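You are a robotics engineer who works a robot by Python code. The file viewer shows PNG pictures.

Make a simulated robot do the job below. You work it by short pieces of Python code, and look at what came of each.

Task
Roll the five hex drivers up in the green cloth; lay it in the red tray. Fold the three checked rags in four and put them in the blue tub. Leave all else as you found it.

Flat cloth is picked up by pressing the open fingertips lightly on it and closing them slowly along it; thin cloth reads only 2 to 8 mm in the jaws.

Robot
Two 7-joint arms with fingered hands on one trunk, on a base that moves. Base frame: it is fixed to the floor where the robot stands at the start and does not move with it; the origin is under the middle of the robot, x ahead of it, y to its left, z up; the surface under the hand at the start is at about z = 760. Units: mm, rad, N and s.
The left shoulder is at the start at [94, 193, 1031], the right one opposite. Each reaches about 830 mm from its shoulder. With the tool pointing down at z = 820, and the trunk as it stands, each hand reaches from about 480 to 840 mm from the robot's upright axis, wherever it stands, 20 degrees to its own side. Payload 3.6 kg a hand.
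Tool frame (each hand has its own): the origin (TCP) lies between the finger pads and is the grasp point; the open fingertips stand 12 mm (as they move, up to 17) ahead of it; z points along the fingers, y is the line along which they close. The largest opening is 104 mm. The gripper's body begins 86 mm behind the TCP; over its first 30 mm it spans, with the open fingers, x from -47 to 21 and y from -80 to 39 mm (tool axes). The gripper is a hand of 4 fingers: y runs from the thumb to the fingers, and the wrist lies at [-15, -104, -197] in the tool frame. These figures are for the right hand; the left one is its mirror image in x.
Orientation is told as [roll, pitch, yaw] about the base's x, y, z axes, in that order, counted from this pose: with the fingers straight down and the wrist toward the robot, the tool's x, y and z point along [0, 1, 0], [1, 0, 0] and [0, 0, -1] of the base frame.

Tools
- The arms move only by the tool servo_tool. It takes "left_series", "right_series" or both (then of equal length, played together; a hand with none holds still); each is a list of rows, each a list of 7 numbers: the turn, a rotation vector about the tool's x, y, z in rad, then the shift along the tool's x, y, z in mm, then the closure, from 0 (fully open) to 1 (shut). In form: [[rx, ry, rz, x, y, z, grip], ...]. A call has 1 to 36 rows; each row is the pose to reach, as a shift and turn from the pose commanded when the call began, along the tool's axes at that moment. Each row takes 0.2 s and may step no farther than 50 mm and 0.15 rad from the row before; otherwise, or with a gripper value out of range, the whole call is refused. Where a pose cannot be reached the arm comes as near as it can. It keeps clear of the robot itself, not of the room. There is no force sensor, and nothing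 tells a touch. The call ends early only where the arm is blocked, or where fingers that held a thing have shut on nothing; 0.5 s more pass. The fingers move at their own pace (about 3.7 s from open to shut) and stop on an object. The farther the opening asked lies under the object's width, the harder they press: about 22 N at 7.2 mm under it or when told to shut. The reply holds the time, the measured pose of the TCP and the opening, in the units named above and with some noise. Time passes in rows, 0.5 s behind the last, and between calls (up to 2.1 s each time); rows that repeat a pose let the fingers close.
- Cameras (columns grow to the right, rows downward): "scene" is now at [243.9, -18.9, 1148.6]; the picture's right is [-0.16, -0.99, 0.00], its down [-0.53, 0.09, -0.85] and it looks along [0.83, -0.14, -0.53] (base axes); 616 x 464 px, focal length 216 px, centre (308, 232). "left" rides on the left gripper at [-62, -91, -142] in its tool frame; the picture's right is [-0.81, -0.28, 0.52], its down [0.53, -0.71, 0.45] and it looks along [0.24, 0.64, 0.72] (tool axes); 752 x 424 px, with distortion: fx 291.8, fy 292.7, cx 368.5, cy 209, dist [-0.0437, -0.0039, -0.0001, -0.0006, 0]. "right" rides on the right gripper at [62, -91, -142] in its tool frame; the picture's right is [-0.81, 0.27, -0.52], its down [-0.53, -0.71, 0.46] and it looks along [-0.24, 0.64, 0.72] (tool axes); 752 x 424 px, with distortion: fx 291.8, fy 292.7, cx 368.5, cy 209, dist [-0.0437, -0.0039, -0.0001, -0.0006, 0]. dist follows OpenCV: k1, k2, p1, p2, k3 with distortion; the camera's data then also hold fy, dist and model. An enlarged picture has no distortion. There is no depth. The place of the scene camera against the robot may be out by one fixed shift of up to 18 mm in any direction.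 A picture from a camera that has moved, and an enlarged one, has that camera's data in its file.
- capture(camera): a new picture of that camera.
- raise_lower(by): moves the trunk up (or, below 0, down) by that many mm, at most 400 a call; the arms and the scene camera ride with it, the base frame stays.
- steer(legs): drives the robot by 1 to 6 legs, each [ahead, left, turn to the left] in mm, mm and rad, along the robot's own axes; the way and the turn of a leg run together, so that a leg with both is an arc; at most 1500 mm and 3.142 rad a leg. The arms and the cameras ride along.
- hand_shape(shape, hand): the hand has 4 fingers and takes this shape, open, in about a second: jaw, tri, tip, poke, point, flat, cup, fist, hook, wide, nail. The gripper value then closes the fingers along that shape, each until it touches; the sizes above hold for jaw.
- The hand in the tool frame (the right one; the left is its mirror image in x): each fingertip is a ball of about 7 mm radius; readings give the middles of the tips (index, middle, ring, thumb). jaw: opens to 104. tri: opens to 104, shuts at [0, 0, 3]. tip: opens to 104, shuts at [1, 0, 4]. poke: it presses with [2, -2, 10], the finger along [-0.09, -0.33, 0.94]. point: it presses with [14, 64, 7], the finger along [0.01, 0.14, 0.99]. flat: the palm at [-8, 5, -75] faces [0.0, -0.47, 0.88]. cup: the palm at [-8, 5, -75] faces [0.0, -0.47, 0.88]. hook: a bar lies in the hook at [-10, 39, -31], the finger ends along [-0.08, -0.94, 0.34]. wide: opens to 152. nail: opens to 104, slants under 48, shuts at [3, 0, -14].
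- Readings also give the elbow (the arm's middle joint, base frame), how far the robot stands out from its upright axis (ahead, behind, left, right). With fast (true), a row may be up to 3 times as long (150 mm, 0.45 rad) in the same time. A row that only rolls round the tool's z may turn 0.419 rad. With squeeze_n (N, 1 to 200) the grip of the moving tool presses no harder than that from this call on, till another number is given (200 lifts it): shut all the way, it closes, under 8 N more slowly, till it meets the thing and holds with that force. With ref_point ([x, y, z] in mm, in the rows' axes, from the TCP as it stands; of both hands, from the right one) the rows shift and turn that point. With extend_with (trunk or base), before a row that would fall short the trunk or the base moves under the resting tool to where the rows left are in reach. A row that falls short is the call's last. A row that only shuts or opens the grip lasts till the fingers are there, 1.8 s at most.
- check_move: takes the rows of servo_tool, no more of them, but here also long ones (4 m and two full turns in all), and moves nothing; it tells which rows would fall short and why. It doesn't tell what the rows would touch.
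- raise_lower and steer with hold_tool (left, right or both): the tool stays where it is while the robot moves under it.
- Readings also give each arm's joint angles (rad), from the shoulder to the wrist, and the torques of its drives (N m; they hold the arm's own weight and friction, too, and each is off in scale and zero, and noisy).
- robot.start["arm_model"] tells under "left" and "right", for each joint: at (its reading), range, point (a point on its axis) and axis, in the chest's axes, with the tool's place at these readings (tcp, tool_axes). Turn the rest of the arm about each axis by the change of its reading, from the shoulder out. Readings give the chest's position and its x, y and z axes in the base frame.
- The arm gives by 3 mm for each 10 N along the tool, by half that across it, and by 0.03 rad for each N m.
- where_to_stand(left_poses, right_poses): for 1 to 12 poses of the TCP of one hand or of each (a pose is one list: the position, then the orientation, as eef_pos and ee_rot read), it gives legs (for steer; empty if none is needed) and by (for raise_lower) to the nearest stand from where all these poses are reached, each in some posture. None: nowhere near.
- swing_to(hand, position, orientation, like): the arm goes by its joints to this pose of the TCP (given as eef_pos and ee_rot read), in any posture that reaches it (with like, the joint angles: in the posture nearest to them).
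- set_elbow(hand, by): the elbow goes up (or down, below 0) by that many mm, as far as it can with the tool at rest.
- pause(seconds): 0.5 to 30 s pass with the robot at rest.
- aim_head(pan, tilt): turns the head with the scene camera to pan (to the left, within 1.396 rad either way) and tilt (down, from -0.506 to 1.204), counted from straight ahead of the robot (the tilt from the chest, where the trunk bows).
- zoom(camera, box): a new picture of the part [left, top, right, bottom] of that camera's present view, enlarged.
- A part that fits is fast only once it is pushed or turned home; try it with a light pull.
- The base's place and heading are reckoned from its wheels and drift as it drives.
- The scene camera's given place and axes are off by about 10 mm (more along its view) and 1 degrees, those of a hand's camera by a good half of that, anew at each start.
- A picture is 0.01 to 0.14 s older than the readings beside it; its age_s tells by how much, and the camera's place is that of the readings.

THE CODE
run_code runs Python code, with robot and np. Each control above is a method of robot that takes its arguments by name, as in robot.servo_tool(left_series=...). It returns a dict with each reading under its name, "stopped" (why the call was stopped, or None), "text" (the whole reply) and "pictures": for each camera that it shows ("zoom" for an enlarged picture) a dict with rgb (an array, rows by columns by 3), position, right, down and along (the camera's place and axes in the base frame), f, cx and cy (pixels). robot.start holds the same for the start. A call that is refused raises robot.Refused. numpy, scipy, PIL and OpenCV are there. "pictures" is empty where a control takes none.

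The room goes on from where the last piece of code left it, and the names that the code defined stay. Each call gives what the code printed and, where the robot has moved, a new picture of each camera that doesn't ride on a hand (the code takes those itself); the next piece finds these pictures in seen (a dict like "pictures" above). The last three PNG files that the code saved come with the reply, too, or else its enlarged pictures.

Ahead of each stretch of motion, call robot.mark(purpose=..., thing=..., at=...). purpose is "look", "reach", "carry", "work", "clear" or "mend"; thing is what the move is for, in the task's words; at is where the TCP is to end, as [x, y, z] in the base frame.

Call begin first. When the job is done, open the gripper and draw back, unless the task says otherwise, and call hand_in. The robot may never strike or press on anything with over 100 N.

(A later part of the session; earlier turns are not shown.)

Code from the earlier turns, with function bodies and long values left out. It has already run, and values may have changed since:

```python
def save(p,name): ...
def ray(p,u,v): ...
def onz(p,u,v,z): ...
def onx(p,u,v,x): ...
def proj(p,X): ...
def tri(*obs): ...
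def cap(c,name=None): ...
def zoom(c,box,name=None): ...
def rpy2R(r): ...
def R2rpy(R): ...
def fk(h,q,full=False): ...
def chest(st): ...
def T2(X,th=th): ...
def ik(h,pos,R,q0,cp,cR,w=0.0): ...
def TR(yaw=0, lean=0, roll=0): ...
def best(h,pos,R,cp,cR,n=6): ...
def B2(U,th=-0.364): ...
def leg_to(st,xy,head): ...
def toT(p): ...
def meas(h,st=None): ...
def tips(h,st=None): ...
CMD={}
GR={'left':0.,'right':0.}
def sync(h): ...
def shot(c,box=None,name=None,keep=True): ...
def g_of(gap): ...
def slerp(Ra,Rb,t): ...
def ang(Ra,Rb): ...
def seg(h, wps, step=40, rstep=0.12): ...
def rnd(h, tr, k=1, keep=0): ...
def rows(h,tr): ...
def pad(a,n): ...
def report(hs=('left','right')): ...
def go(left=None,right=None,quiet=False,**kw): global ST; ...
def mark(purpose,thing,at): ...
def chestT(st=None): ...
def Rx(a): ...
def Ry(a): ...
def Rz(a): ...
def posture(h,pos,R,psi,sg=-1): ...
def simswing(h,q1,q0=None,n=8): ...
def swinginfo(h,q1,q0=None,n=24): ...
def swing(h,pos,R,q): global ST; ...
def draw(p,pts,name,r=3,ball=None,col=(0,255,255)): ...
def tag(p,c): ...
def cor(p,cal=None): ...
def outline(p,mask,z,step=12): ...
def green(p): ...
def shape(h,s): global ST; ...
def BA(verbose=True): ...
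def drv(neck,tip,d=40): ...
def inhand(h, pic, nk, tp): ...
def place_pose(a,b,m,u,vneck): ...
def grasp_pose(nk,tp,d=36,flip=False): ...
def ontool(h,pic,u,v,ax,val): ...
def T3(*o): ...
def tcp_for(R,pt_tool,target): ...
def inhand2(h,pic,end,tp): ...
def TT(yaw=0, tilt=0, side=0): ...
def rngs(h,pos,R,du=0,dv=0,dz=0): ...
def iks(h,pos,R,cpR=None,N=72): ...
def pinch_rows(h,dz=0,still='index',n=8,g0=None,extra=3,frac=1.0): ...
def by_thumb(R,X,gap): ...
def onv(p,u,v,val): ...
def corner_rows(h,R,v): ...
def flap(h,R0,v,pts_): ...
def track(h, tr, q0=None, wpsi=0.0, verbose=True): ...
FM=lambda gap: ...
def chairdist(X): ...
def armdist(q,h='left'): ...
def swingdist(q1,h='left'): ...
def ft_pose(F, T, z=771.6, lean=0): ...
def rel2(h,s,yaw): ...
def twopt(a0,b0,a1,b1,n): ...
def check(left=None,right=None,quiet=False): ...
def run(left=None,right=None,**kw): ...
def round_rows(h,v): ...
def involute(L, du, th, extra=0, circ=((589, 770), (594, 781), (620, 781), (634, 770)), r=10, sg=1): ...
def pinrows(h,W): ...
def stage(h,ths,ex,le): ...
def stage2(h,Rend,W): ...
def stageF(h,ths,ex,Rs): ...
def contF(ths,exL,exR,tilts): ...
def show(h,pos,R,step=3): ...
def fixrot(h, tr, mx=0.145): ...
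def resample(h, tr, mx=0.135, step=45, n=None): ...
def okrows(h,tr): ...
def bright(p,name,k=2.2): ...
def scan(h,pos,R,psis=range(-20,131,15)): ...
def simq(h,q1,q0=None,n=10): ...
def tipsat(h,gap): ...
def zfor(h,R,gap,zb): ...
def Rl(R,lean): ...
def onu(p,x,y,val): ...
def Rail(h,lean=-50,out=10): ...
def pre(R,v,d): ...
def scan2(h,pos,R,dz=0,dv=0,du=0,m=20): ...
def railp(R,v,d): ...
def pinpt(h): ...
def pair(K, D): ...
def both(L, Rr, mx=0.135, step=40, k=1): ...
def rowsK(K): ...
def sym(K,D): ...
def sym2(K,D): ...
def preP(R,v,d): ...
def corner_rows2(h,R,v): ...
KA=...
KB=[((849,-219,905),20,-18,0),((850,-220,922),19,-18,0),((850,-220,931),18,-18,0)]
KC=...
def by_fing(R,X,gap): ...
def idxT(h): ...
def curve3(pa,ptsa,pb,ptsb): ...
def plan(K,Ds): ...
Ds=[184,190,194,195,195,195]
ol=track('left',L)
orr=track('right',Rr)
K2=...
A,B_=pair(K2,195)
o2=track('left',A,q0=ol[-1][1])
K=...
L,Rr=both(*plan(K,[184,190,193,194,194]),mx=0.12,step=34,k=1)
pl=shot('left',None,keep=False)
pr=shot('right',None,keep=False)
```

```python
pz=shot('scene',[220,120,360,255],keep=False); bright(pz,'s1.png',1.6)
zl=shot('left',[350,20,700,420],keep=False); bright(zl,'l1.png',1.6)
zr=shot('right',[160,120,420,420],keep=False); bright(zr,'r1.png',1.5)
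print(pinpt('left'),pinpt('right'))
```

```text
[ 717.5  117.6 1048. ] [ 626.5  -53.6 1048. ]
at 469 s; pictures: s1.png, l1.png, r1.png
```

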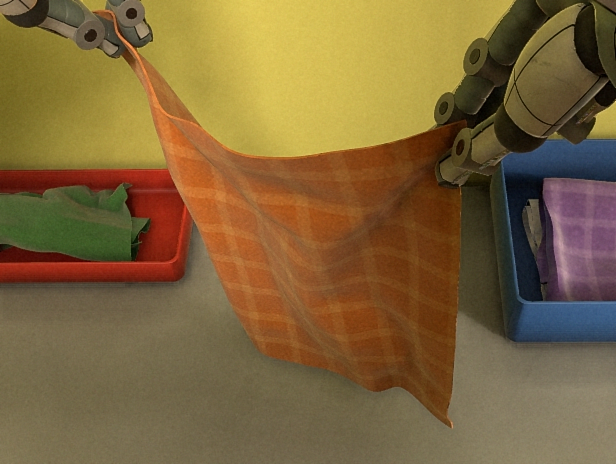

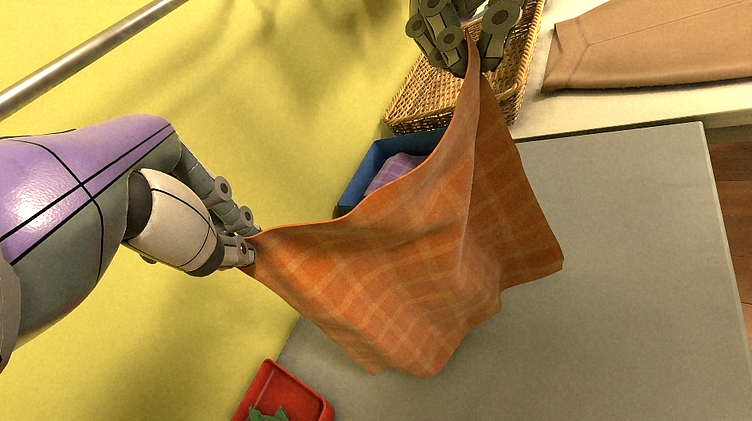

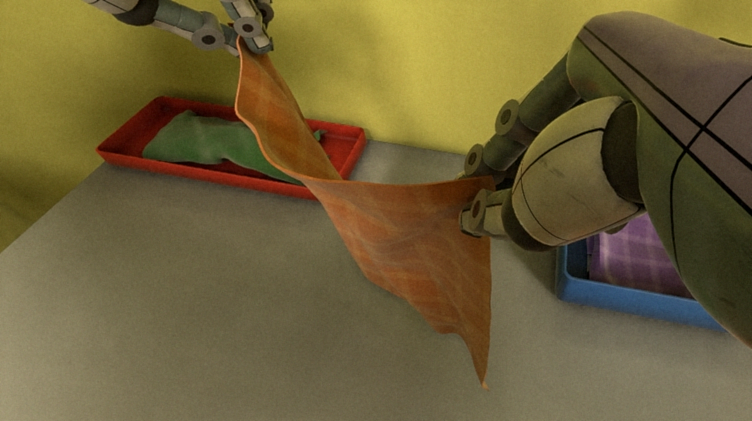

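```python
ca,cb=cor(pz),cor(zl)
ptsz=[(123,35),(148,80),(163,113),(195,128),(228,152),(270,158),(330,153),(390,141),(432,130),(465,121)]
ptsl=[(225,240),(260,232),(300,224),(345,216),(370,196),(410,174),(435,150),(455,110),(468,60),(470,30)]
B_=np.array(ptsl,float); s=np.linspace(0,len(B_)-1,300); Q=np.c_[np.interp(s,range(len(B_)),B_[:,0]),np.interp(s,range(len(B_)),B_[:,1])]
ptsr=[(243,40),(240,75),(237,108),(255,135),(272,165),(300,177),(350,183),(420,184),(465,180),(490,176)]
C_=np.array(ptsr,float); Q2=np.c_[np.interp(s,range(len(C_)),C_[:,0]),np.interp(s,range(len(C_)),C_[:,1])]
cc=cor(zr); H=[]
for x,y in ptsz:
    o=[tri((ca,x,y),(cb,*q)) for q in Q]
    def sc(t):
        X=t[0]; d=X-cc['position']; px=np.array([d@cc['right'],d@cc['down']])/(d@cc['along'])*cc['f']+[cc['cx'],cc['cy']]
        return max(t[1])+0.15*np.linalg.norm(Q2-px,axis=1).min()
    X,e=min(o,key=sc); H.append(X); print(X,e,round(sc((X,e)),1))
H=np.array(H); print('hem',np.linalg.norm(np.diff(H,axis=0),axis=1),np.linalg.norm(np.diff(H,axis=0),axis=1).sum())
print('bottom right',T3((pz,451,428),(zl,562,268),(zr,486,388)))
print('bottom left',T3((pz,266,355),(zl,374,376)), T3((pz,266,355),(zl,374,376),(zr,364,276)))
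```

```text
[ 703.   110.3 1058.8] [0.0, 0.0] 0.6
[ 675.7   94.7 1053.4] [0.1, 0.1] 0.4
[ 655.3   85.  1050.5] [0.1, 0.1] 1.0
[ 645.6   68.3 1050. ] [0.2, 0.2] 0.3
[ 632.1   51.3 1048.2] [0.7, 0.7] 0.8
[ 625.7   30.9 1049.6] [0.0, 0.0] 0.5
[ 621.9    2.4 1056.2] [0.0, 0.0] 0.2
[ 621.3  -24.8 1063.7] [0.0, 0.0] 0.2
[ 623.2  -43.3 1068.2] [0.0, 0.0] 0.1
[ 626.7  -57.8 1068.5] [1.2, 1.2] 1.7
hem [31.9 22.9 19.3 21.8 21.4 29.5 28.2 19.1 14.9] 208.98445189204784
bottom right (array([607.5, -70.9, 802.8]), [3.0, 1.2, 2.4])
bottom left (array([784.6,  90.6, 651.5]), [17.6, 17.6]) (array([729. ,  92.9, 730.8]), [15.2, 33.2, 22.8])
at 469 s; pictures: none, as the robot has not moved
```

```python
K=[((652,56,1046),52,TR(-57,-21),TT(-14,-3,37)),
   ((611,72,1040),90,TR(-84,-16),TT(-36,0,42))]
L,Rr=both(*plan(K,[202,208]),mx=0.11,step=30,k=1)
K2=[((611,100,1008),90,TR(-84,-16),TT(-37,0,40)),((611,150,950),90,TR(-85,-14),TT(-38,0,37)),((611,205,893),90,TR(-86,-8),TT(-40,0,36)),((611,150,850),90,TR(-88,4),TT(-42,-3,36)),((611,80,775),90,TR(-88,15),TT(-48,0,35))]
LA,RA=both(*plan(K+K2,[202]+[208]*6),mx=0.12,step=36,k=1)
print(len(L),len(LA),check(LA,RA))
if check(LA,RA):
    mark('carry','orange checked rag, turned across the table',L[-1][0])
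    run(L,Rr)
    pl=shot('left',None,keep=False); bright(pl,'l0.png',1.5)
    pr=shot('right',None,keep=False); bright(pr,'r0.png',1.4)
```

```text
17 rows: right hand would fall short: row 2, 3, 4 (row 2: joint 4 at its end (1 is at the shoulder); short by 11.0 mm and 0.035 rad; another posture of the arm reaches the last pose; with extend_with the robot looks for a place from which 
7 17 False
17 rows: right hand would fall short: row 2, 3, 4 (row 2: joint 4 at its end (1 is at the shoulder); short by 11.0 mm and 0.035 rad; another posture of the arm reaches the last pose; with extend_with the robot looks for a place from which
at 469 s; pictures: scene
```

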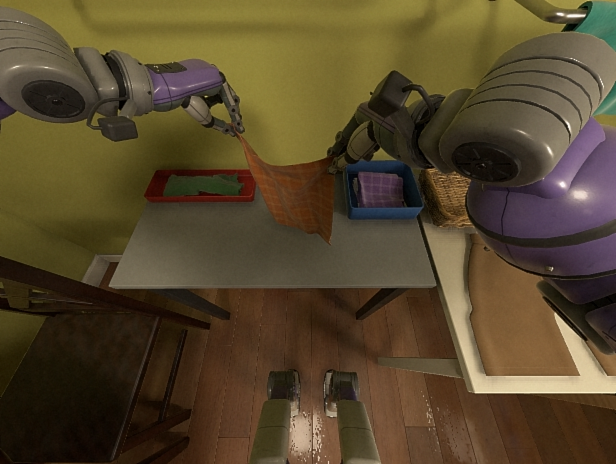

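```python
np.set_printoptions(precision=2,suppress=True)
K=[((655,70,1044),52,TR(-57,-21),TT(-17,-2,34)),
   ((611,82,1038),90,TR(-84,-16),TT(-37,0,41))]
K2=[((611,110,1005),90,TR(-84,-16),TT(-37,0,40)),((611,158,950),90,TR(-85,-14),TT(-38,0,37)),((611,212,893),90,TR(-86,-8),TT(-40,0,36)),((611,155,850),90,TR(-88,4),TT(-42,-3,36)),((611,88,775),90,TR(-88,15),TT(-48,0,35))]
L,Rr=both(*plan(K,[202,208]),mx=0.11,step=30,k=1)
LA,RA=both(*plan(K+K2,[202]+[208]*6),mx=0.12,step=36,k=1)
ok=check(LA,RA) and check(L,Rr); print(ok); track('right',Rr)
np.set_printoptions(precision=1,suppress=True)
if ok:
    mark('carry','orange checked rag, turned across the table',L[-1][0])
    go(L,Rr)
    pl=shot('left',None,keep=False); bright(pl,'l0.png',1.5)
    pr=shot('right',None,keep=False); bright(pr,'r0.png',1.4)
```

```text
True
42 [0.93, 0.49, -0.73, 2.47, 0.45, -1.72, 1.47] step 0.12 [ 432. -352. 1025.]
38 [0.93, 0.38, -0.77, 2.48, 0.39, -1.85, 1.55] step 0.13 [ 438. -320. 1015.]
34 [0.93, 0.28, -0.81, 2.48, 0.33, -1.96, 1.62] step 0.11 [ 440. -288. 1005.]
38 [1.0, 0.27, -0.92, 2.48, 0.36, -2.0, 1.81] step 0.19 [ 456. -283. 1017.]
46 [1.13, 0.28, -1.06, 2.47, 0.45, -2.01, 2.07] step 0.26 [ 482. -286. 1044.]
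54 [1.27, 0.28, -1.2, 2.46, 0.56, -1.99, 2.33] step 0.26 [ 507. -282. 1074.]
58 [1.35, 0.23, -1.28, 2.44, 0.62, -1.99, 2.52] step 0.19 [ 521. -268. 1090.]
62 [1.42, 0.18, -1.35, 2.42, 0.69, -1.98, 2.7] step 0.18 [ 533. -252. 1108.]
left [ 714.5   80.8 1043.8] err [-0.6 -0.6  0.9] rot 0.004 gap 0.0 q [1.85, 0.9, -1.62, 1.56, 2.34, -0.92, -1.13] elb [ 470.4  388.9 1235. ]
right [ 508.    78.2 1038.6] err [-0.6  0.  -2. ] rot 0.009 gap 0.0 q [1.38, 0.17, -1.33, 2.42, 0.66, -2.01, 2.66] elb [ 527.3 -246.4 1096. ]
at 473 s; pictures: scene, l0.png, r0.png
```

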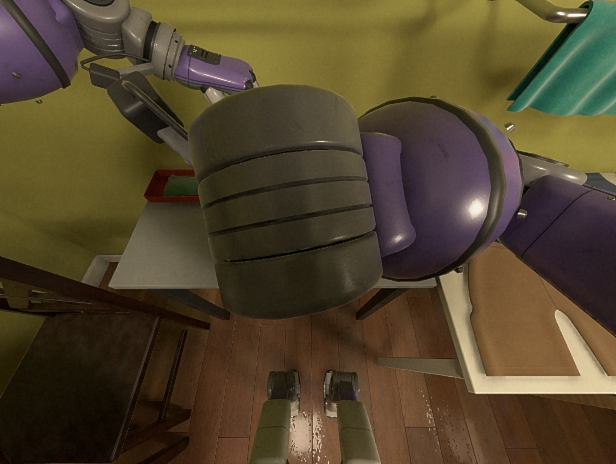

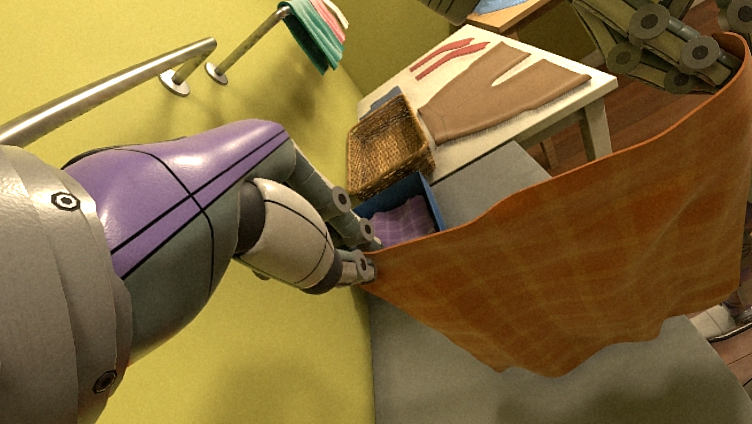

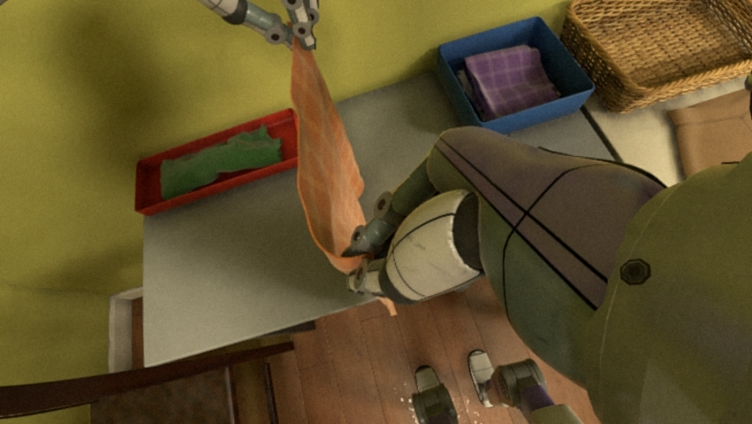

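```python
zl=shot('left',[440,150,752,400],keep=False); bright(zl,'l1.png',1.7)
zr=shot('right',[260,130,440,330],keep=False); bright(zr,'r1.png',1.5)
print(pinpt('left'),pinpt('right'))
print('near bottom',T3((pl,743,300),(pr,395,315)))
for x,y in [(502,372),(560,376),(620,345),(665,330),(743,300)]: print(onv(pl,x,y,75),onv(pl,x,y,90))
curve3(pl,[(385,247),(440,233),(500,205),(570,175),(640,143),(700,110),(735,75)],pr,[(294,45),(291,90),(297,125),(297,180),(305,220),(325,255),(347,274),(362,262)])
```

```text
[ 715.   82. 1038.] [ 507.   82. 1038.]
near bottom (array([480.8,  84.8, 795.2]), [4.0, 4.0])
[702.9  75.  797.7] [695.2  90.  839.8]
[653.   75.  731.9] [651.1  90.  781.7]
[583.7  75.  765.2] [590.   90.  811.1]
[539.   75.  761.5] [550.6  90.  807.9]
[460.2  75.  754.5] [481.1  90.  801.7]
(385, 247) [ 693.4   86.5 1048.9] [0.3, 0.3]
(440, 233) [ 661.8   94.1 1047.4] [0.1, 0.1]
(500, 205) [ 630.1   97.1 1049. ] [0.0, 0.0]
(570, 175) [ 599.   100.3 1049. ] [0.2, 0.2]
(640, 143) [ 572.7  104.3 1051.5] [0.1, 0.1]
(700, 110) [ 548.6  104.3 1051.9] [0.1, 0.1]
(735, 75) [ 511.4   82.2 1037.6] [0.0, 0.0]
at 473 s; pictures: l1.png, r1.png
```

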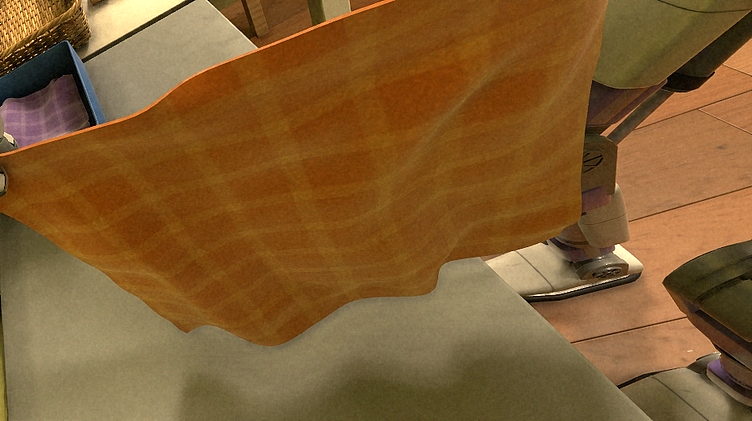

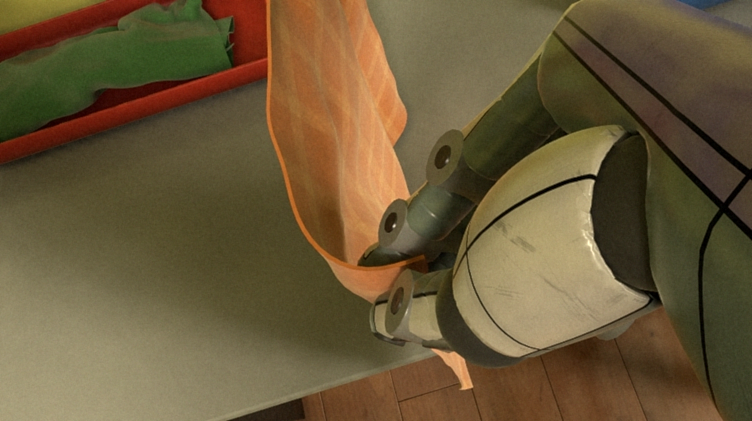

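```python
K2=[((613,81,1027),90,TR(-84,-16),TT(-37,0,41)),((618,92,1012),90,TR(-84,-16),TT(-38,0,40)),((621,118,995),90,TR(-85,-16),TT(-39,0,38)),((621,148,972),90,TR(-85,-15),TT(-41,0,37)),((621,178,942),90,TR(-86,-13),TT(-42,0,36)),((621,204,912),90,TR(-86,-10),TT(-43,0,35)),((621,222,890),90,TR(-87,-8),TT(-44,0,35))]
L,Rr=both(*plan(K2,[209]*7),mx=0.11,step=24,k=1)
ok=check(L,Rr); print(ok,len(L))
if ok:
    mark('work','orange checked rag, first fold',L[-1][0])
    go(L,Rr)
    pl=shot('left',None,keep=False); bright(pl,'l0.png',1.5)
    pr=shot('right',None,keep=False); bright(pr,'r0.png',1.4)
```

```text
True 9
left [725.  221.2 896.1] err [-0.6  0.5  1.4] rot 0.006 gap 0.0 q [1.6, 0.88, -1.63, 1.1, 2.38, -1.12, -1.64] elb [ 463.2  385.2 1179. ]
right [517.8 218.  891.3] err [-0.1 -0.2 -1.6] rot 0.006 gap 0.0 q [1.23, -0.22, -1.61, 1.66, 0.44, -1.72, 2.67] elb [ 484.9 -126.7 1059. ]
at 476 s; pictures: scene, l0.png, r0.png
```

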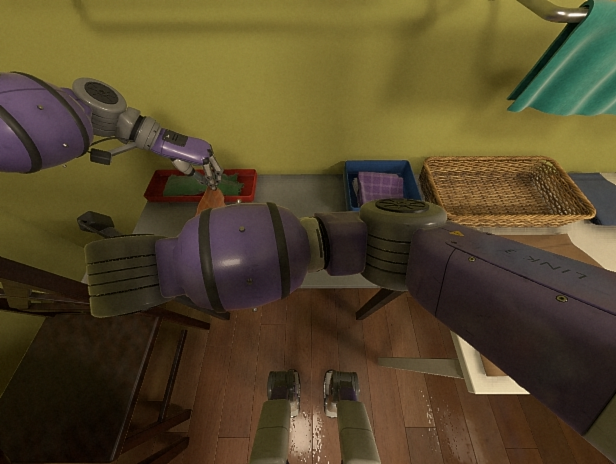

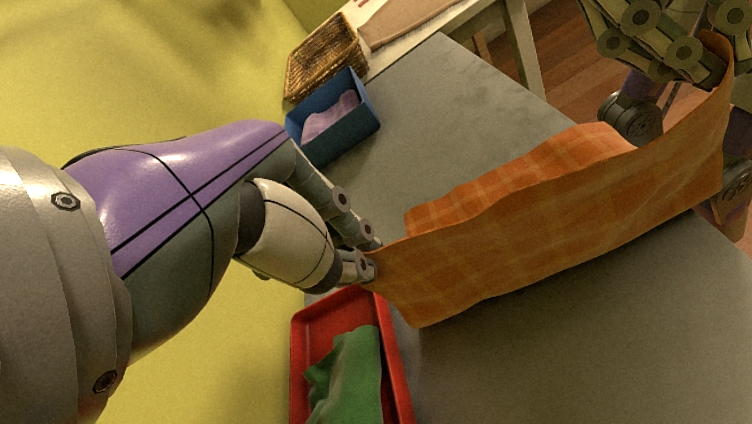

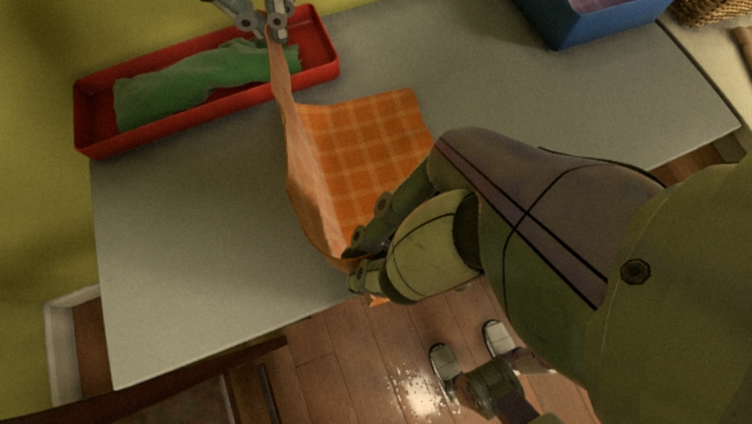

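```python
zl=shot('left',[390,90,752,340],keep=False); bright(zl,'l1.png',1.7)
zr=shot('right',[260,20,470,320],keep=False); bright(zr,'r1.png',1.5)
print('far corner',T3((pl,405,211),(pr,413,89)))
for x,y in [(413,89),(433,140),(330,106),(370,97),(296,103)]: print('r',onz(cor(pr),x,y,762))
for x,y in [(405,211),(450,193),(520,158),(570,130),(603,123),(635,147),(415,329)]: print('l',onz(cor(pl),x,y,762),onz(cor(pl),x,y,768))
```

```text
far corner (array([720.2,  79.3, 764.8]), [3.1, 3.1])
r [719.   80.6 762. ]
r [642.9  88.8 762. ]
r [733.7 186.6 762. ]
r [727.7 135.6 762. ]
r [754.2 224.7 762. ]
l [723.2  73.  762. ] [721.6  78.9 768. ]
l [664.1  84.6 762. ] [663.9  90.2 768. ]
l [580.4  91.3 762. ] [582.1  96.8 768. ]
l [524.3  92.2 762. ] [527.3  97.6 768. ]
l [499.  106.2 762. ] [502.5 111.3 768. ]
l [500.7 149.4 762. ] [504.3 153.6 768. ]
l [753.2 215.7 762. ] [750.9 218.3 768. ]
at 476 s; pictures: l1.png, r1.png
```

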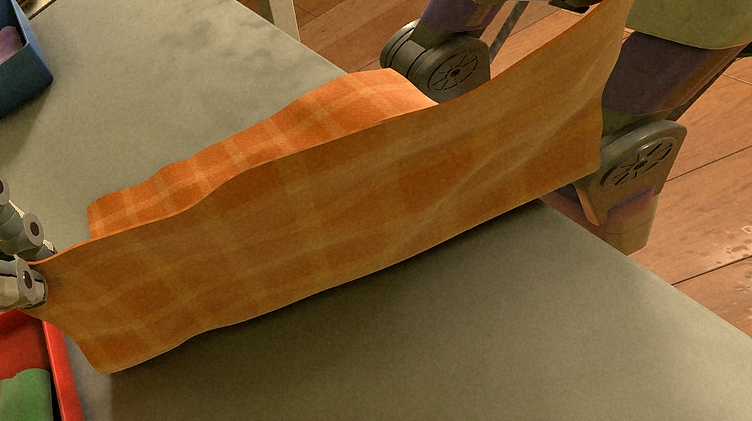

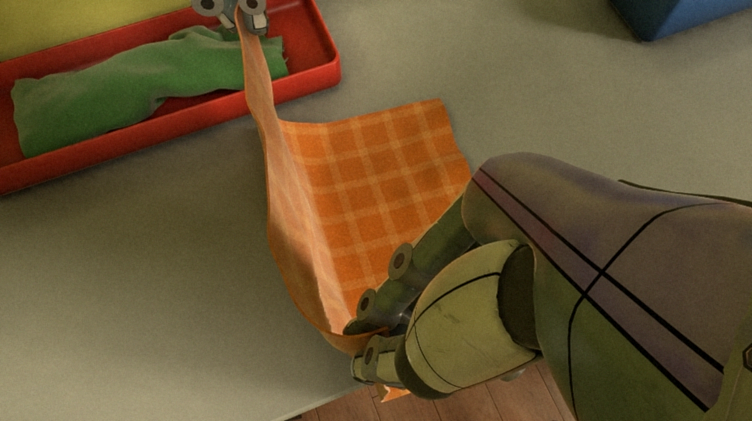

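```python
K3=[((617,197,885),92,TR(-89,-4),TT(-45,-1,35)),((612,167,869),93.5,TR(-91,2),TT(-47,-2,35)),((607,140,844),94.5,TR(-92,8),TT(-49,-2,35)),((603,121,813),95,TR(-93,12),TT(-51,-2,34)),((601,110,789),95.2,TR(-93,15),TT(-53,-1,33)),((600.5,105.5,776),95.2,TR(-93,15),TT(-54,0,33))]
L,Rr=both(*plan(K3,[209]*6),mx=0.11,step=24,k=1)
ok=check(L,Rr); print(ok,len(L))
if ok:
    mark('work','orange checked rag, first fold',L[-1][0])
    go(L,Rr)
    pl=shot('left',None,keep=False); bright(pl,'l0.png',1.5)
    pr=shot('right',None,keep=False); bright(pr,'r0.png',1.4)
```

```text
True 8
left [704.4  93.4 781.3] err [-0.   0.5  1.5] rot 0.004 gap 0.0 q [1.61, 0.5, -1.93, 1.19, 1.9, -0.8, -1.12] elb [ 525.8  288.1 1154. ]
right [497.4 110.1 777.6] err [-0.2 -1.1 -1.3] rot 0.008 gap 0.0 q [0.92, 0.09, -1.57, 1.76, 0.21, -1.65, 2.65] elb [ 425.  -222.3  985. ]
at 479 s; pictures: scene, l0.png, r0.png
```

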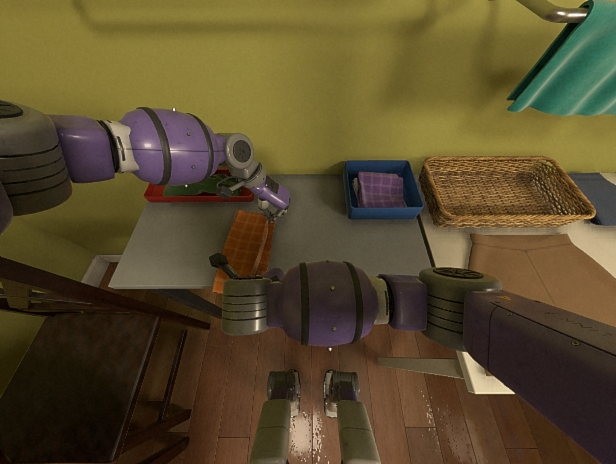

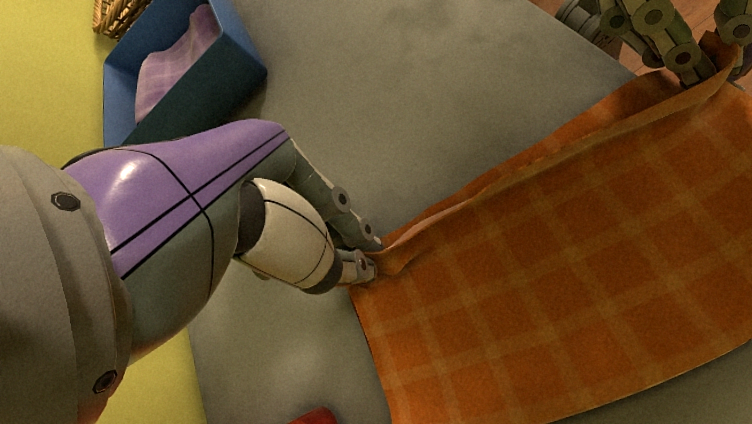

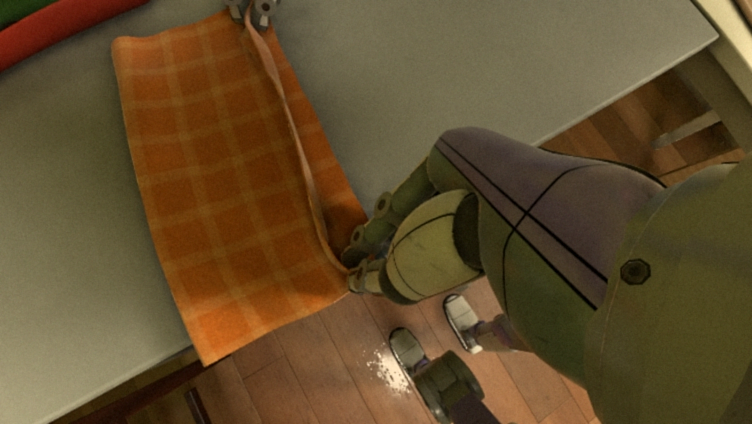

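```python
for x,y in [(275,30),(305,90),(335,150),(367,218)]: print('bottom hem',onz(cor(pr),x,y,762))
for x,y in [(113,42),(125,130),(155,240),(205,365)]: print('fold',onz(cor(pr),x,y,767))
for x,y in [(160,33),(225,12),(260,338),(320,310),(348,292)]: print('sides',onz(cor(pr),x,y,764))
curve3(pr,[(256,45),(278,88),(292,130),(305,180),(316,230),(330,262)],pl,[(385,250),(420,228),(470,200),(520,170),(570,143),(640,112),(700,85),(735,60)])
zr=shot('right',[180,0,420,330],keep=False); bright(zr,'r1.png',1.5)
zl=shot('left',[520,0,752,200],keep=False); bright(zl,'l1.png',1.9)
```

```text
bottom hem [693.   81.8 762. ]
bottom hem [632.3  85.2 762. ]
bottom hem [579.1  88.2 762. ]
bottom hem [526.   92.4 762. ]
fold [737.9 196.2 767. ]
fold [659.4 209.2 767. ]
fold [576.8 216.2 767. ]
fold [495.1 217.  767. ]
sides [731.2 162.1 764. ]
sides [726.2 109.8 764. ]
sides [493.1 184.2 764. ]
sides [489.8 145.9 764. ]
sides [490.7 126.  764. ]
(256, 45) [648.9 104.7 799.2] [0.0, 0.0]
(278, 88) [619.2 105.  792.6] [0.1, 0.1]
(292, 130) [584.9 110.4 799.6] [0.0, 0.0]
(305, 180) [554.2 117.2 800.6] [0.1, 0.1]
(316, 230) [525.2 124.3 809.3] [0.0, 0.0]
(330, 262) [509.5 124.3 799.8] [1.6, 1.6]
at 479 s; pictures: r1.png, l1.png
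```

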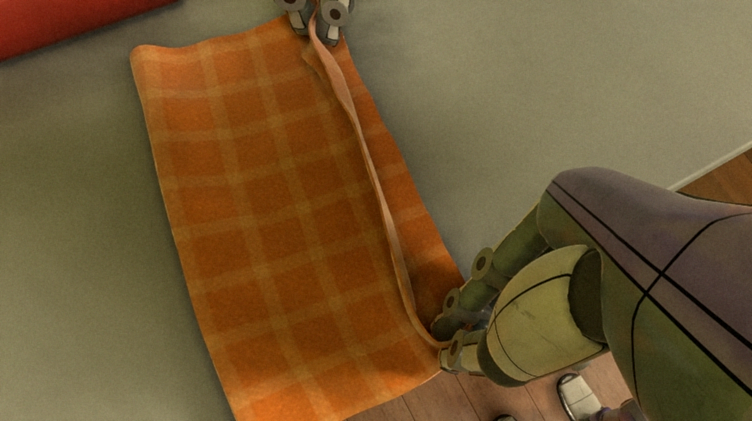

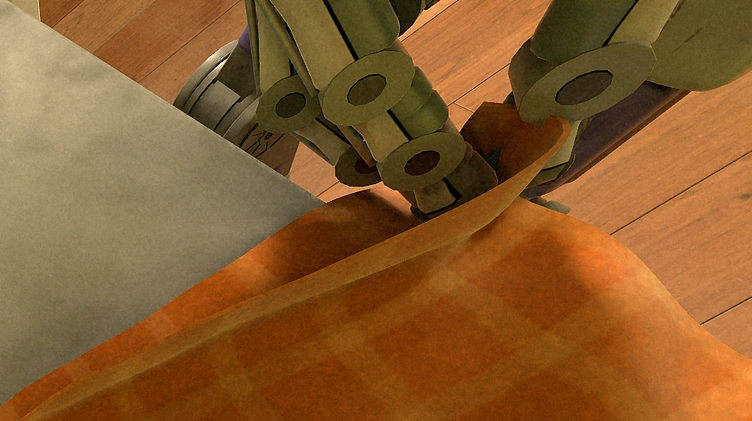

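```python
pL,RL_=CMD['left']; pR,RR_=CMD['right']
yl=RL_[:,1]*[1,1,0]; yr=RR_[:,1]*[1,1,0]
L0=seg('left',[(pL+yl*3+[0,0,1],None,8,1),(pL+yl*7+[0,0,3],None,17,1),(pL+yl*9+[0,0,12],None,17,1),(pL+yl*11+[0,0,28],None,19,1)])
R0=seg('right',[(pR+yr*3+[0,0,1],None,8,1),(pR+yr*7+[0,0,4],None,17,1),(pR+yr*8+[0,-4,13],None,17,1),(pR+yr*8+[0,-13,28],None,19,1)])
RLq=TR(-30,-53); RRq=TR(30,-53)
KL=[((688,92,842),TR(-80,0),26),((600,150,852),TR(-55,-24),38),((505,200,818),TR(-38,-42),50)]
KR=[((490,80,826),TT(-40,-6,29),26),((474,74,824),TT(-12,-22,20),38),((466,80,800),TR(14,-42),50)]
sv=(dict(CMD),dict(GR))
CMD['left']=L0[-1][:2]; CMD['right']=R0[-1][:2]; GR['left']=L0[-1][2]; GR['right']=R0[-1][2]
L1,R1=both(rowsK(KL),rowsK(KR),mx=0.14,step=42,k=1)
CMD.update(sv[0]); GR.update(sv[1])
L=L0+L1; Rr=R0+R1
print(len(L),check(L,Rr))
np.set_printoptions(precision=2,suppress=True)
ol=track('left',L+rowsK([(by_thumb(RLq,(466,220,720),54),RLq,54)]),verbose=False); print([round(armdist(x[1])) for x in ol],ol[-1][1],ol[-1][3])
orr=track('right',Rr+rowsK([(by_thumb(RRq,(466,95,720),54),RRq,54)]),verbose=False); print(orr[-1][1],orr[-1][3])
np.set_printoptions(precision=1,suppress=True)
```

```text
16 True
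[276, 278, 279, 282, 264, 248, 230, 209, 188, 171, 162, 166, 179, 190, 195, 207, 244] [-0.28  0.4   0.08  1.4   2.75 -0.98 -2.53] [110.61 284.12 998.73]
[ 1.01 -0.09 -2.55  1.32 -0.87 -1.74  2.29] [ 425.68 -178.39  989.86]
at 479 s; pictures: scene
```

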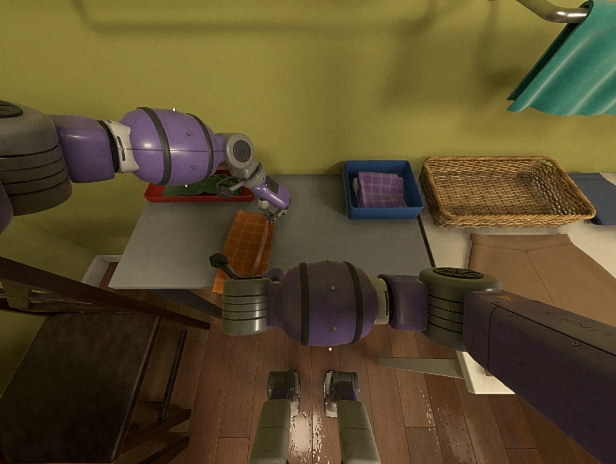

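```python
print(KA); print(KB); print(KC)
Lc=L[3::3]+rowsK([(by_thumb(RLq,(466,220,720),54),RLq,54),(by_thumb(RLq,(503,200,714),64),RLq,64),(by_thumb(RLq,(503,200,756),0),RLq,0)])
Rc=Rr[3::3]+rowsK([(by_thumb(RRq,(466,95,720),54),RRq,54),(by_thumb(RRq,(503,110,714),64),RRq,64),(by_thumb(RRq,(503,110,756),0),RRq,0)])
KA3=[((508,155,790),30,-52,0),((550,140,880),29,-45,-5),((620,70,975),27,-35,-10),((708,-80,1050),24,-22,0),((728,-224,1012),23,-18,0)]
a,b=sym(KA,90)
print(check(Lc+a,Rc+b))
```

```text
[((508, 31, 790), 30, -52, 0), ((525, 30, 840), 30, -47, 0), ((565, 26, 905), 30, -39, 0), ((620, 12, 968), 30, -31, 0), ((675, -25, 1018), 29, -25, 0), ((708, -105, 1044), 27, -22, 0), ((722, -185, 1046), 25, -20, 0), ((727, -220, 1032), 24, -19, 0), ((728, -224, 1000), 23, -18, 0)]
[((849, -219, 905), 20, -18, 0), ((850, -220, 922), 19, -18, 0), ((850, -220, 931), 18, -18, 0)]
[((850, -220, 908), 0, 19, -18, 0), ((845, -220, 882), 0, 20, -17, 0), ((830, -220, 857), 1, 20, -14, 0), ((810, -221, 833), 2, 21, -11, 0), ((793, -221, 814), 3, 22, -8, 0), ((784, -221, 803), 3, 22, -6, 0)]
17 rows: left hand would fall short: row 13, 14, 15, 16, 17 (row 13: joint 3, 5 at its end (1 is at the shoulder); short by 40.0 mm and 0.052 rad; another posture of the arm reaches the last pose; with extend_with the robot looks for a pla
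False
at 479 s; pictures: scene
```

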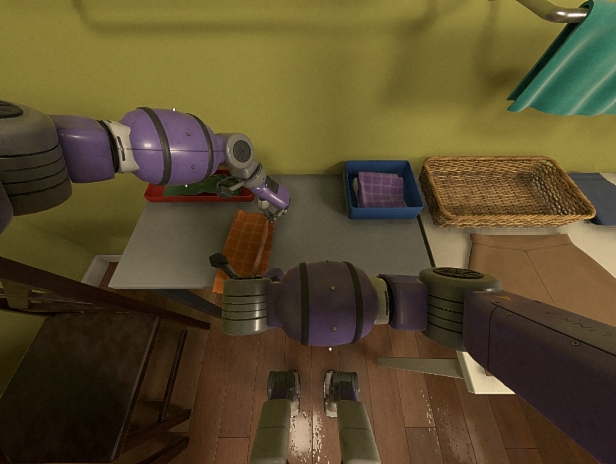

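```python
np.set_printoptions(precision=2,suppress=True)
tgt=by_thumb(RLq,(466,220,720),54)
for x in iks('left',tgt,RLq,N=36):
    if x[1][5]<0 and 0<=x[0]<=130: print(x[0],x[1],round(x[2],2),x[3].round(),round(armdist(x[1])))
print()
qs=track('left',L0,verbose=False)[-1][1]; print(qs)
q1=[x for x in iks('left',np.array([505,200,818.]),TR(-38,-42),N=36) if x[1][5]<0 and 0<=x[0]<=130]
for x in q1: print(x[0],x[1],round(x[2],2),x[3].round(),round(armdist(x[1])))
```

```text
0 [ 0.27 -0.29  1.31  1.4   1.44 -1.81 -2.06] 0.11 [239.  99. 942.] 244
10 [ 0.16 -0.26  1.14  1.4   1.57 -1.7  -2.06] 0.15 [211. 109. 943.] 244
20 [ 0.07 -0.2   0.98  1.4   1.7  -1.58 -2.06] 0.2 [185. 123. 946.] 244
30 [-0.02 -0.14  0.83  1.4   1.84 -1.47 -2.09] 0.27 [161. 141. 950.] 244
40 [-0.1  -0.06  0.69  1.4   1.97 -1.36 -2.13] 0.34 [142. 162. 956.] 244
50 [-0.16  0.03  0.55  1.4   2.12 -1.25 -2.18] 0.43 [126. 186. 964.] 244
60 [-0.21  0.13  0.42  1.4   2.27 -1.16 -2.25] 0.53 [115. 212. 973.] 244
70 [-0.25  0.23  0.29  1.4   2.44 -1.08 -2.34] 0.42 [109. 240. 982.] 244
80 [-0.27  0.33  0.15  1.4   2.63 -1.01 -2.45] 0.23 [109. 268. 992.] 244
90 [-0.28  0.44  0.02  1.4   2.83 -0.97 -2.58] 0.03 [ 113.  295. 1003.] 244

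[ 1.67  0.51 -1.93  1.26  1.87 -0.82 -1.04]
0 [ 0.17 -0.32  1.06  1.85  1.36 -1.73 -1.68] 0.09 [216.  89. 946.] 207
10 [ 0.05 -0.24  0.91  1.85  1.46 -1.59 -1.66] 0.16 [183. 110. 948.] 207
20 [-0.05 -0.15  0.78  1.85  1.56 -1.44 -1.65] 0.25 [155. 135. 953.] 207
30 [-0.14 -0.05  0.66  1.85  1.66 -1.3  -1.66] 0.35 [130. 164. 961.] 207
40 [-0.21  0.06  0.55  1.85  1.77 -1.16 -1.68] 0.46 [111. 195. 972.] 207
50 [-0.28  0.18  0.44  1.85  1.88 -1.02 -1.72] 0.58 [ 98. 229. 986.] 207
60 [-0.33  0.3   0.35  1.85  2.02 -0.88 -1.79] 0.66 [  91.  264. 1001.] 207
70 [-0.37  0.43  0.25  1.85  2.19 -0.76 -1.89] 0.66 [  91.  298. 1019.] 207
80 [-0.4   0.56  0.15  1.85  2.4  -0.65 -2.04] 0.46 [  97.  332. 1037.] 207
90 [-0.42  0.69  0.05  1.85  2.67 -0.57 -2.24] 0.19 [ 110.  363. 1056.] 207
at 479 s; pictures: none, as the robot has not moved
```

```python
for yaw in (-30,-20):
    R_=TR(yaw,-53); tg=by_thumb(R_,(503,200,735),44); print('yaw',yaw)
    for x in iks('left',tg,R_,N=24):
        if x[1][1]<1.6: print(x[0],x[1],round(x[2],2),x[3].round(),round(armdist(x[1])))
a,b=sym([((550,140,880),29,-45,0),((620,70,975),28,-33,0),((708,-80,1050),26,-22,0),((728,-224,1012),23,-18,0)],90)
for p,R,g in a:
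    print(p.round())
    for x in iks('left',p,R,N=18):
        if x[1][1]<1.6 and 30<=x[0]<=150: print('  ',x[0],x[1],round(x[2],2),x[3].round(),round(armdist(x[1])))
```

```text
yaw -30
-30 [ 0.53 -0.38  1.6   1.47  1.15 -1.97 -2.09] 0.02 [310.  74. 953.] 237
-30 [ 0.53 -0.38  1.6   1.47 -1.99  1.97  1.05] 0.02 [310.  74. 953.] 237
-15 [ 0.35 -0.36  1.33  1.47  1.36 -1.8  -2.03] 0.04 [264.  79. 947.] 237
-15 [ 0.35 -0.36  1.33  1.47 -1.79  1.8   1.11] 0.04 [264.  79. 947.] 237
0 [ 0.19 -0.3   1.08  1.47  1.55 -1.62 -2.01] 0.1 [220.  95. 945.] 237
0 [ 0.19 -0.3   1.08  1.47 -1.59  1.62  1.13] 0.1 [220.  95. 945.] 237
15 [ 0.05 -0.2   0.84  1.47  1.74 -1.44 -2.03] 0.2 [182. 121. 947.] 237
15 [ 0.05 -0.2   0.84  1.47 -1.4   1.44  1.12] 0.2 [182. 121. 947.] 237
30 [-0.07 -0.08  0.62  1.47  1.94 -1.26 -2.08] 0.33 [151. 155. 953.] 237
30 [-0.07 -0.08  0.62  1.47 -1.2   1.26  1.07] 0.33 [151. 155. 953.] 237
45 [-0.15  0.07  0.42  1.47  2.16 -1.1  -2.17] 0.47 [130. 196. 963.] 237
45 [-0.15  0.07  0.42  1.47 -0.98  1.1   0.98] 0.47 [130. 196. 963.] 237
60 [-0.21  0.23  0.23  1.47  2.42 -0.97 -2.3 ] 0.44 [120. 239. 976.] 237
60 [-0.21  0.23  0.23  1.47 -0.72  0.97  0.84] 0.63 [120. 239. 976.] 237
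75 [-0.23  0.4   0.04  1.47  2.73 -0.87 -2.5 ] 0.13 [123. 283. 992.] 237
75 [-0.23  0.4   0.04  1.47 -0.41  0.87  0.64] 0.8 [123. 283. 992.] 237
90 [-0.22  0.56 -0.17  1.47 -0.07  0.83  0.41] 0.93 [ 137.  324. 1008.] 237
105 [-0.16  0.73 -0.41  1.47 -2.86 -0.85 -2.98] 0.01 [ 162.  360. 1025.] 237
105 [-0.16  0.73 -0.41  1.47  0.29  0.85  0.17] 0.99 [ 162.  360. 1025.] 237
120 [-0.03  0.87 -0.7   1.47  0.61  0.92 -0.05] 1.05 [ 196.  388. 1040.] 237
135 [ 0.19  0.98 -1.07  1.47 -2.25 -1.05  2.94] 0.06 [ 237.  406. 1053.] 234
135 [ 0.19  0.98 -1.07  1.47  0.89  1.05 -0.2 ] 0.96 [ 237.  406. 1053.] 233
150 [ 0.49  1.02 -1.53  1.47 -2.02 -1.2   2.83] 0.17 [ 282.  413. 1063.] 211
150 [ 0.49  1.02 -1.53  1.47  1.12  1.2  -0.31] 0.81 [ 282.  413. 1063.] 211
165 [ 0.8   0.99 -1.99  1.47 -1.81 -1.37  2.77] 0.24 [ 328.  408. 1069.] 183
165 [ 0.8   0.99 -1.99  1.47  1.33  1.37 -0.38] 0.58 [ 328.  408. 1069.] 183
180 [ 1.03  0.89 -2.38  1.47 -1.62 -1.55  2.74] 0.19 [ 372.  392. 1072.] 168
180 [ 1.03  0.89 -2.38  1.47  1.52  1.55 -0.4 ] 0.19 [ 372.  392. 1072.] 168
yaw -20
0 [ 0.14 -0.39  1.07  1.53  1.62 -1.47 -2.05] 0.01 [208.  67. 954.] 273
0 [ 0.14 -0.39  1.07  1.53 -1.52  1.47  1.09] 0.01 [208.  67. 954.] 272
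15 [-0.01 -0.29  0.82  1.53  1.81 -1.29 -2.08] 0.12 [167.  94. 956.] 273
15 [-0.01 -0.29  0.82  1.53 -1.33  1.29  1.06] 0.12 [167.  94. 956.] 272
30 [-0.13 -0.15  0.6   1.53  2.02 -1.11 -2.15] 0.25 [135. 130. 961.] 272
30 [-0.13 -0.15  0.6   1.53 -1.12  1.11  0.99] 0.25 [135. 130. 961.] 273
45 [-0.21 -0.    0.4   1.53  2.26 -0.95 -2.27] 0.4 [113. 173. 969.] 272
45 [-0.21 -0.    0.4   1.53 -0.88  0.95  0.88] 0.4 [113. 173. 969.] 273
60 [-0.26  0.16  0.21  1.53  2.56 -0.83 -2.45] 0.3 [103. 219. 981.] 272
60 [-0.26  0.16  0.21  1.53 -0.58  0.83  0.7 ] 0.57 [103. 219. 981.] 273
75 [-0.28  0.34  0.02  1.53 -0.23  0.75  0.45] 0.74 [105. 266. 994.] 272
90 [-0.27  0.51 -0.18  1.53  0.16  0.75  0.18] 0.88 [ 120.  310. 1007.] 272
105 [-0.21  0.68 -0.42  1.53  0.52  0.81 -0.07] 0.95 [ 146.  348. 1021.] 272
120 [-0.08  0.83 -0.7   1.53 -2.31 -0.93  2.88] 0.13 [ 182.  378. 1034.] 272
120 [-0.08  0.83 -0.7   1.53  0.83  0.93 -0.27] 0.98 [ 182.  378. 1034.] 272
135 [ 0.13  0.94 -1.06  1.53 -2.06 -1.08  2.75] 0.25 [ 225.  398. 1045.] 259
135 [ 0.13  0.94 -1.06  1.53  1.08  1.08 -0.39] 0.93 [ 225.  398. 1045.] 259
150 [ 0.42  0.99 -1.49  1.53 -1.85 -1.25  2.67] 0.33 [ 272.  407. 1054.] 225
150 [ 0.42  0.99 -1.49  1.53  1.29  1.25 -0.47] 0.75 [ 272.  407. 1054.] 225
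165 [ 0.73  0.96 -1.94  1.53 -1.66 -1.44  2.64] 0.37 [ 320.  403. 1059.] 193
165 [ 0.73  0.96 -1.94  1.53  1.49  1.44 -0.51] 0.57 [ 320.  403. 1059.] 193
180 [ 0.97  0.87 -2.33  1.53 -1.47 -1.62  2.64] 0.23 [ 366.  387. 1061.] 173
180 [ 0.97  0.87 -2.33  1.53  1.67  1.62 -0.5 ] 0.23 [ 366.  387. 1061.] 173
[548. 186. 885.]
   30 [-0.22  0.01  0.5   2.1   1.64 -0.94 -1.44] 0.41 [109. 177. 972.] 230
   30 [-0.22  0.01  0.5   2.1  -1.5   0.94  1.7 ] 0.41 [109. 177. 972.] 230
   50 [-0.34  0.27  0.32  2.1   1.86 -0.63 -1.52] 0.41 [  88.  255. 1000.] 230
   50 [-0.34  0.27  0.32  2.1  -1.29  0.63  1.62] 0.41 [  88.  255. 1000.] 231
   70 [-0.41  0.56  0.16  2.1   2.3  -0.35 -1.84] 0.41 [  95.  331. 1038.] 230
   70 [-0.41  0.56  0.16  2.1  -0.84  0.35  1.3 ] 0.41 [  95.  331. 1038.] 231
   90 [-0.44  0.85 -0.02  2.1  -2.83 -0.26 -2.87] 0.03 [ 129.  395. 1082.] 230
   90 [-0.44  0.85 -0.02  2.1   0.31  0.26  0.27] 0.41 [ 129.  395. 1082.] 230
   110 [-0.36  1.14 -0.27  2.1  -2.04 -0.47  2.74] 0.27 [ 186.  441. 1125.] 226
   110 [-0.36  1.14 -0.27  2.1   1.1   0.47 -0.41] 0.41 [ 186.  441. 1125.] 225
   130 [ 0.21  1.38 -1.02  2.1  -1.75 -0.77  2.57] 0.41 [ 258.  463. 1164.] 206
   130 [ 0.21  1.38 -1.02  2.1   1.4   0.77 -0.57] 0.41 [ 258.  463. 1164.] 206
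   150 [ 1.56  1.3  -2.53  2.1  -1.57 -1.08  2.53] 0.03 [ 338.  458. 1192.] 189
   150 [ 1.56  1.3  -2.53  2.1   1.57  1.08 -0.61] 0.03 [ 338.  458. 1192.] 189
[619. 115. 980.]
   30 [ 0.05  0.41  0.06  2.44  0.69 -0.89 -0.2 ] 0.08 [200. 287. 967.] 291
   30 [ 0.05  0.41  0.06  2.44 -2.45  0.89  2.94] 0.06 [200. 287. 967.] 291
   50 [ 0.06  0.72 -0.09  2.44  0.51 -0.7   0.19] 0.08 [ 215.  366. 1014.] 260
   50 [ 0.06  0.72 -0.09  2.44 -2.63  0.7  -2.95] 0.05 [ 215.  366. 1014.] 260
   70 [ 0.15  1.03 -0.31  2.44  0.17 -0.58  0.72] 0.08 [ 250.  425. 1079.] 231
   90 [ 0.61  1.3  -0.88  2.44 -0.25 -0.59  1.34] 0.08 [ 299.  456. 1152.] 222
   110 [ 1.86  1.3  -2.25  2.44 -0.56 -0.73  1.84] 0.08 [ 358.  457. 1225.] 241
   110 [ 1.86  1.3  -2.25  2.44  2.58  0.73 -1.3 ] 0.08 [ 358.  457. 1225.] 241
[ 708.  -35. 1055.]
   30 [ 0.91  0.27 -0.61  2.18  0.28 -1.46  0.41] 0.33 [ 439.  230. 1005.] 283
   50 [ 1.13  0.49 -0.87  2.18  0.37 -1.35  0.72] 0.33 [ 469.  290. 1060.] 231
   50 [ 1.13  0.49 -0.87  2.18 -2.77  1.35 -2.42] 0.09 [ 469.  290. 1060.] 231
   70 [ 1.44  0.65 -1.22  2.18  0.43 -1.23  1.02] 0.33 [ 495.  328. 1135.] 231
   70 [ 1.44  0.65 -1.22  2.18 -2.72  1.23 -2.12] 0.15 [ 495.  328. 1135.] 231
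   90 [ 1.81  0.69 -1.64  2.18  0.44 -1.09  1.34] 0.33 [ 512.  338. 1220.] 285
   90 [ 1.81  0.69 -1.64  2.18 -2.7   1.09 -1.8 ] 0.16 [ 512.  338. 1220.] 285
   110 [ 2.17  0.61 -2.04  2.18  0.41 -0.96  1.68] 0.33 [ 520.  319. 1305.] 366
   110 [ 2.17  0.61 -2.04  2.18 -2.74  0.96 -1.46] 0.13 [ 520.  319. 1305.] 366
   130 [ 2.45  0.43 -2.36  2.18  0.31 -0.85  2.06] 0.2 [ 516.  274. 1380.] 440
   130 [ 2.45  0.43 -2.36  2.18 -2.83  0.85 -1.08] 0.03 [ 516.  274. 1380.] 440
[ 728. -179. 1017.]
   30 [ 1.07 -0.06 -0.9   1.74  0.02 -1.41  0.62] 0.34 [ 474.  122. 1028.] 391
   50 [ 1.29  0.08 -1.14  1.74  0.19 -1.38  0.9 ] 0.48 [ 515.  160. 1075.] 361
   70 [ 1.53  0.15 -1.41  1.74  0.34 -1.31  1.17] 0.56 [ 546.  182. 1137.] 362
   70 [ 1.53  0.15 -1.41  1.74 -2.8   1.31 -1.97] 0.06 [ 546.  182. 1137.] 362
   90 [ 1.79  0.16 -1.68  1.74  0.47 -1.2   1.44] 0.56 [ 564.  184. 1207.] 396
   90 [ 1.79  0.16 -1.68  1.74 -2.67  1.2  -1.7 ] 0.19 [ 564.  184. 1207.] 396
   110 [ 2.04  0.1  -1.95  1.74  0.57 -1.06  1.7 ] 0.5 [ 566.  166. 1278.] 442
   110 [ 2.04  0.1  -1.95  1.74 -2.57  1.06 -1.44] 0.29 [ 566.  166. 1278.] 442
   130 [ 2.27 -0.03 -2.2   1.74  0.64 -0.9   1.98] 0.37 [ 553.  130. 1340.] 472
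   130 [ 2.27 -0.03 -2.2   1.74 -2.51  0.9  -1.17] 0.36 [ 553.  130. 1340.] 472
   150 [ 2.46 -0.2  -2.42  1.74  0.64 -0.74  2.28] 0.15 [ 524.   81. 1386.] 481
   150 [ 2.46 -0.2  -2.42  1.74 -2.5   0.74 -0.86] 0.15 [ 524.   81. 1386.] 481
at 479 s; pictures: none, as the robot has not moved
```

```python
pA,RA_=np.array([680,105,850.]),TR(-80,2); pB,RB_=np.array([485,214,812.]),TR(-32,-46)
qs=track('left',L0+rowsK([(pA,RA_,30)]),verbose=False)[-1][1]; print(qs)
for psi in (110,130):
    qe=posture('left',pB,RB_,psi,sg=1); print(qe); simq('left',qe,qs,8)
```

```text
[ 1.64  0.81 -1.82  1.55  1.91 -0.68 -0.94]
[-0.49  0.8  -0.08  1.8   0.12  0.63  0.35]
0.0 tcp [680. 105. 850.] wrist [ 678.  204. 1051.] elb [ 478.  370. 1179.] 233
0.12 tcp [676.  69. 818.] wrist [ 647.  189. 1004.] elb [ 456.  368. 1127.] 195
0.25 tcp [673.  47. 798.] wrist [612. 185. 964.] elb [ 422.  368. 1083.] 174
0.38 tcp [667.  45. 789.] wrist [572. 191. 929.] elb [ 377.  369. 1048.] 176
0.5 tcp [655.  64. 784.] wrist [528. 207. 901.] elb [ 325.  370. 1026.] 199
0.62 tcp [633.  99. 785.] wrist [479. 231. 879.] elb [ 269.  373. 1017.] 225
0.75 tcp [597. 141. 789.] wrist [426. 263. 865.] elb [ 212.  376. 1024.] 239
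0.88 tcp [547. 182. 799.] wrist [369. 300. 863.] elb [ 158.  379. 1045.] 233
1.0 tcp [485. 214. 812.] wrist [311. 340. 874.] elb [ 111.  383. 1079.] 230
[-0.38  1.05 -0.4   1.8   0.65  0.74 -0.06]
0.0 tcp [680. 105. 850.] wrist [ 678.  204. 1051.] elb [ 478.  370. 1179.] 233
0.12 tcp [670.  85. 812.] wrist [643. 204. 999.] elb [ 451.  376. 1132.] 194
0.25 tcp [658.  78. 784.] wrist [602. 211. 955.] elb [ 415.  383. 1095.] 171
0.38 tcp [644.  87. 766.] wrist [557. 224. 919.] elb [ 372.  390. 1068.] 169
0.5 tcp [625. 108. 756.] wrist [508. 242. 892.] elb [ 325.  397. 1054.] 182
0.62 tcp [599. 138. 756.] wrist [457. 264. 873.] elb [ 278.  405. 1052.] 200
0.75 tcp [567. 169. 765.] wrist [406. 289. 864.] elb [ 234.  412. 1061.] 216
0.88 tcp [529. 196. 785.] wrist [357. 315. 865.] elb [ 196.  420. 1081.] 225
1.0 tcp [485. 214. 812.] wrist [311. 340. 874.] elb [ 165.  427. 1108.] 230
at 479 s; pictures: none, as the robot has not moved
```

```python
KA3=[((508,155,790),30,-52,0),((535,148,850),30,-46,0),((585,110,925),30,-37,0),((650,40,995),29,-28,0),((700,-70,1045),27,-23,0),((722,-175,1056),25,-20,0),((728,-224,1015),23,-18,0),((848,-220,900),20,-18,0),((784,-221,815),22,-6,0)]
a,b=sym(KA3,90)
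pinL=rowsK([(by_thumb(RLq,(466,220,720),54),RLq,54),(by_thumb(RLq,(503,200,714),64),RLq,64),(by_thumb(RLq,(503,200,756),0),RLq,0)])
pinR=rowsK([(by_thumb(RRq,(466,95,720),54),RRq,54),(by_thumb(RRq,(503,110,714),64),RRq,64),(by_thumb(RRq,(503,110,756),0),RRq,0)])
VAR={
'a':[((680,95,850),TR(-72,6),26),((610,110,875),TR(-42,-8),38),((505,195,820),TR(-32,-40),50)],
'b':[((670,90,850),TR(-70,-5),26),((590,90,860),TR(-42,-25),38),((500,170,820),TR(-30,-45),50)],
'c':[((690,100,845),TR(-75,-8),26),((620,140,850),TR(-50,-38),38),((505,200,815),TR(-34,-50),50)],
'd':[((685,105,850),TR(-68,5),26),((620,150,870),TR(-30,-12),38),((505,205,820),TR(-22,-42),50)],
'e':[((685,95,850),TR(-85,-10),26),((610,140,850),TR(-70,-35),38),((505,200,815),TR(-45,-50),50)],
}
for k,KLv in VAR.items():
    Lc=[L0[-1]]+rowsK(KLv)+pinL+a; Rc=[R0[-1]]+rowsK(KR)+pinR+b
    print(k,check(Lc,Rc))
```

```text
a True
b True
c True
d True
e True
at 479 s; pictures: scene
```

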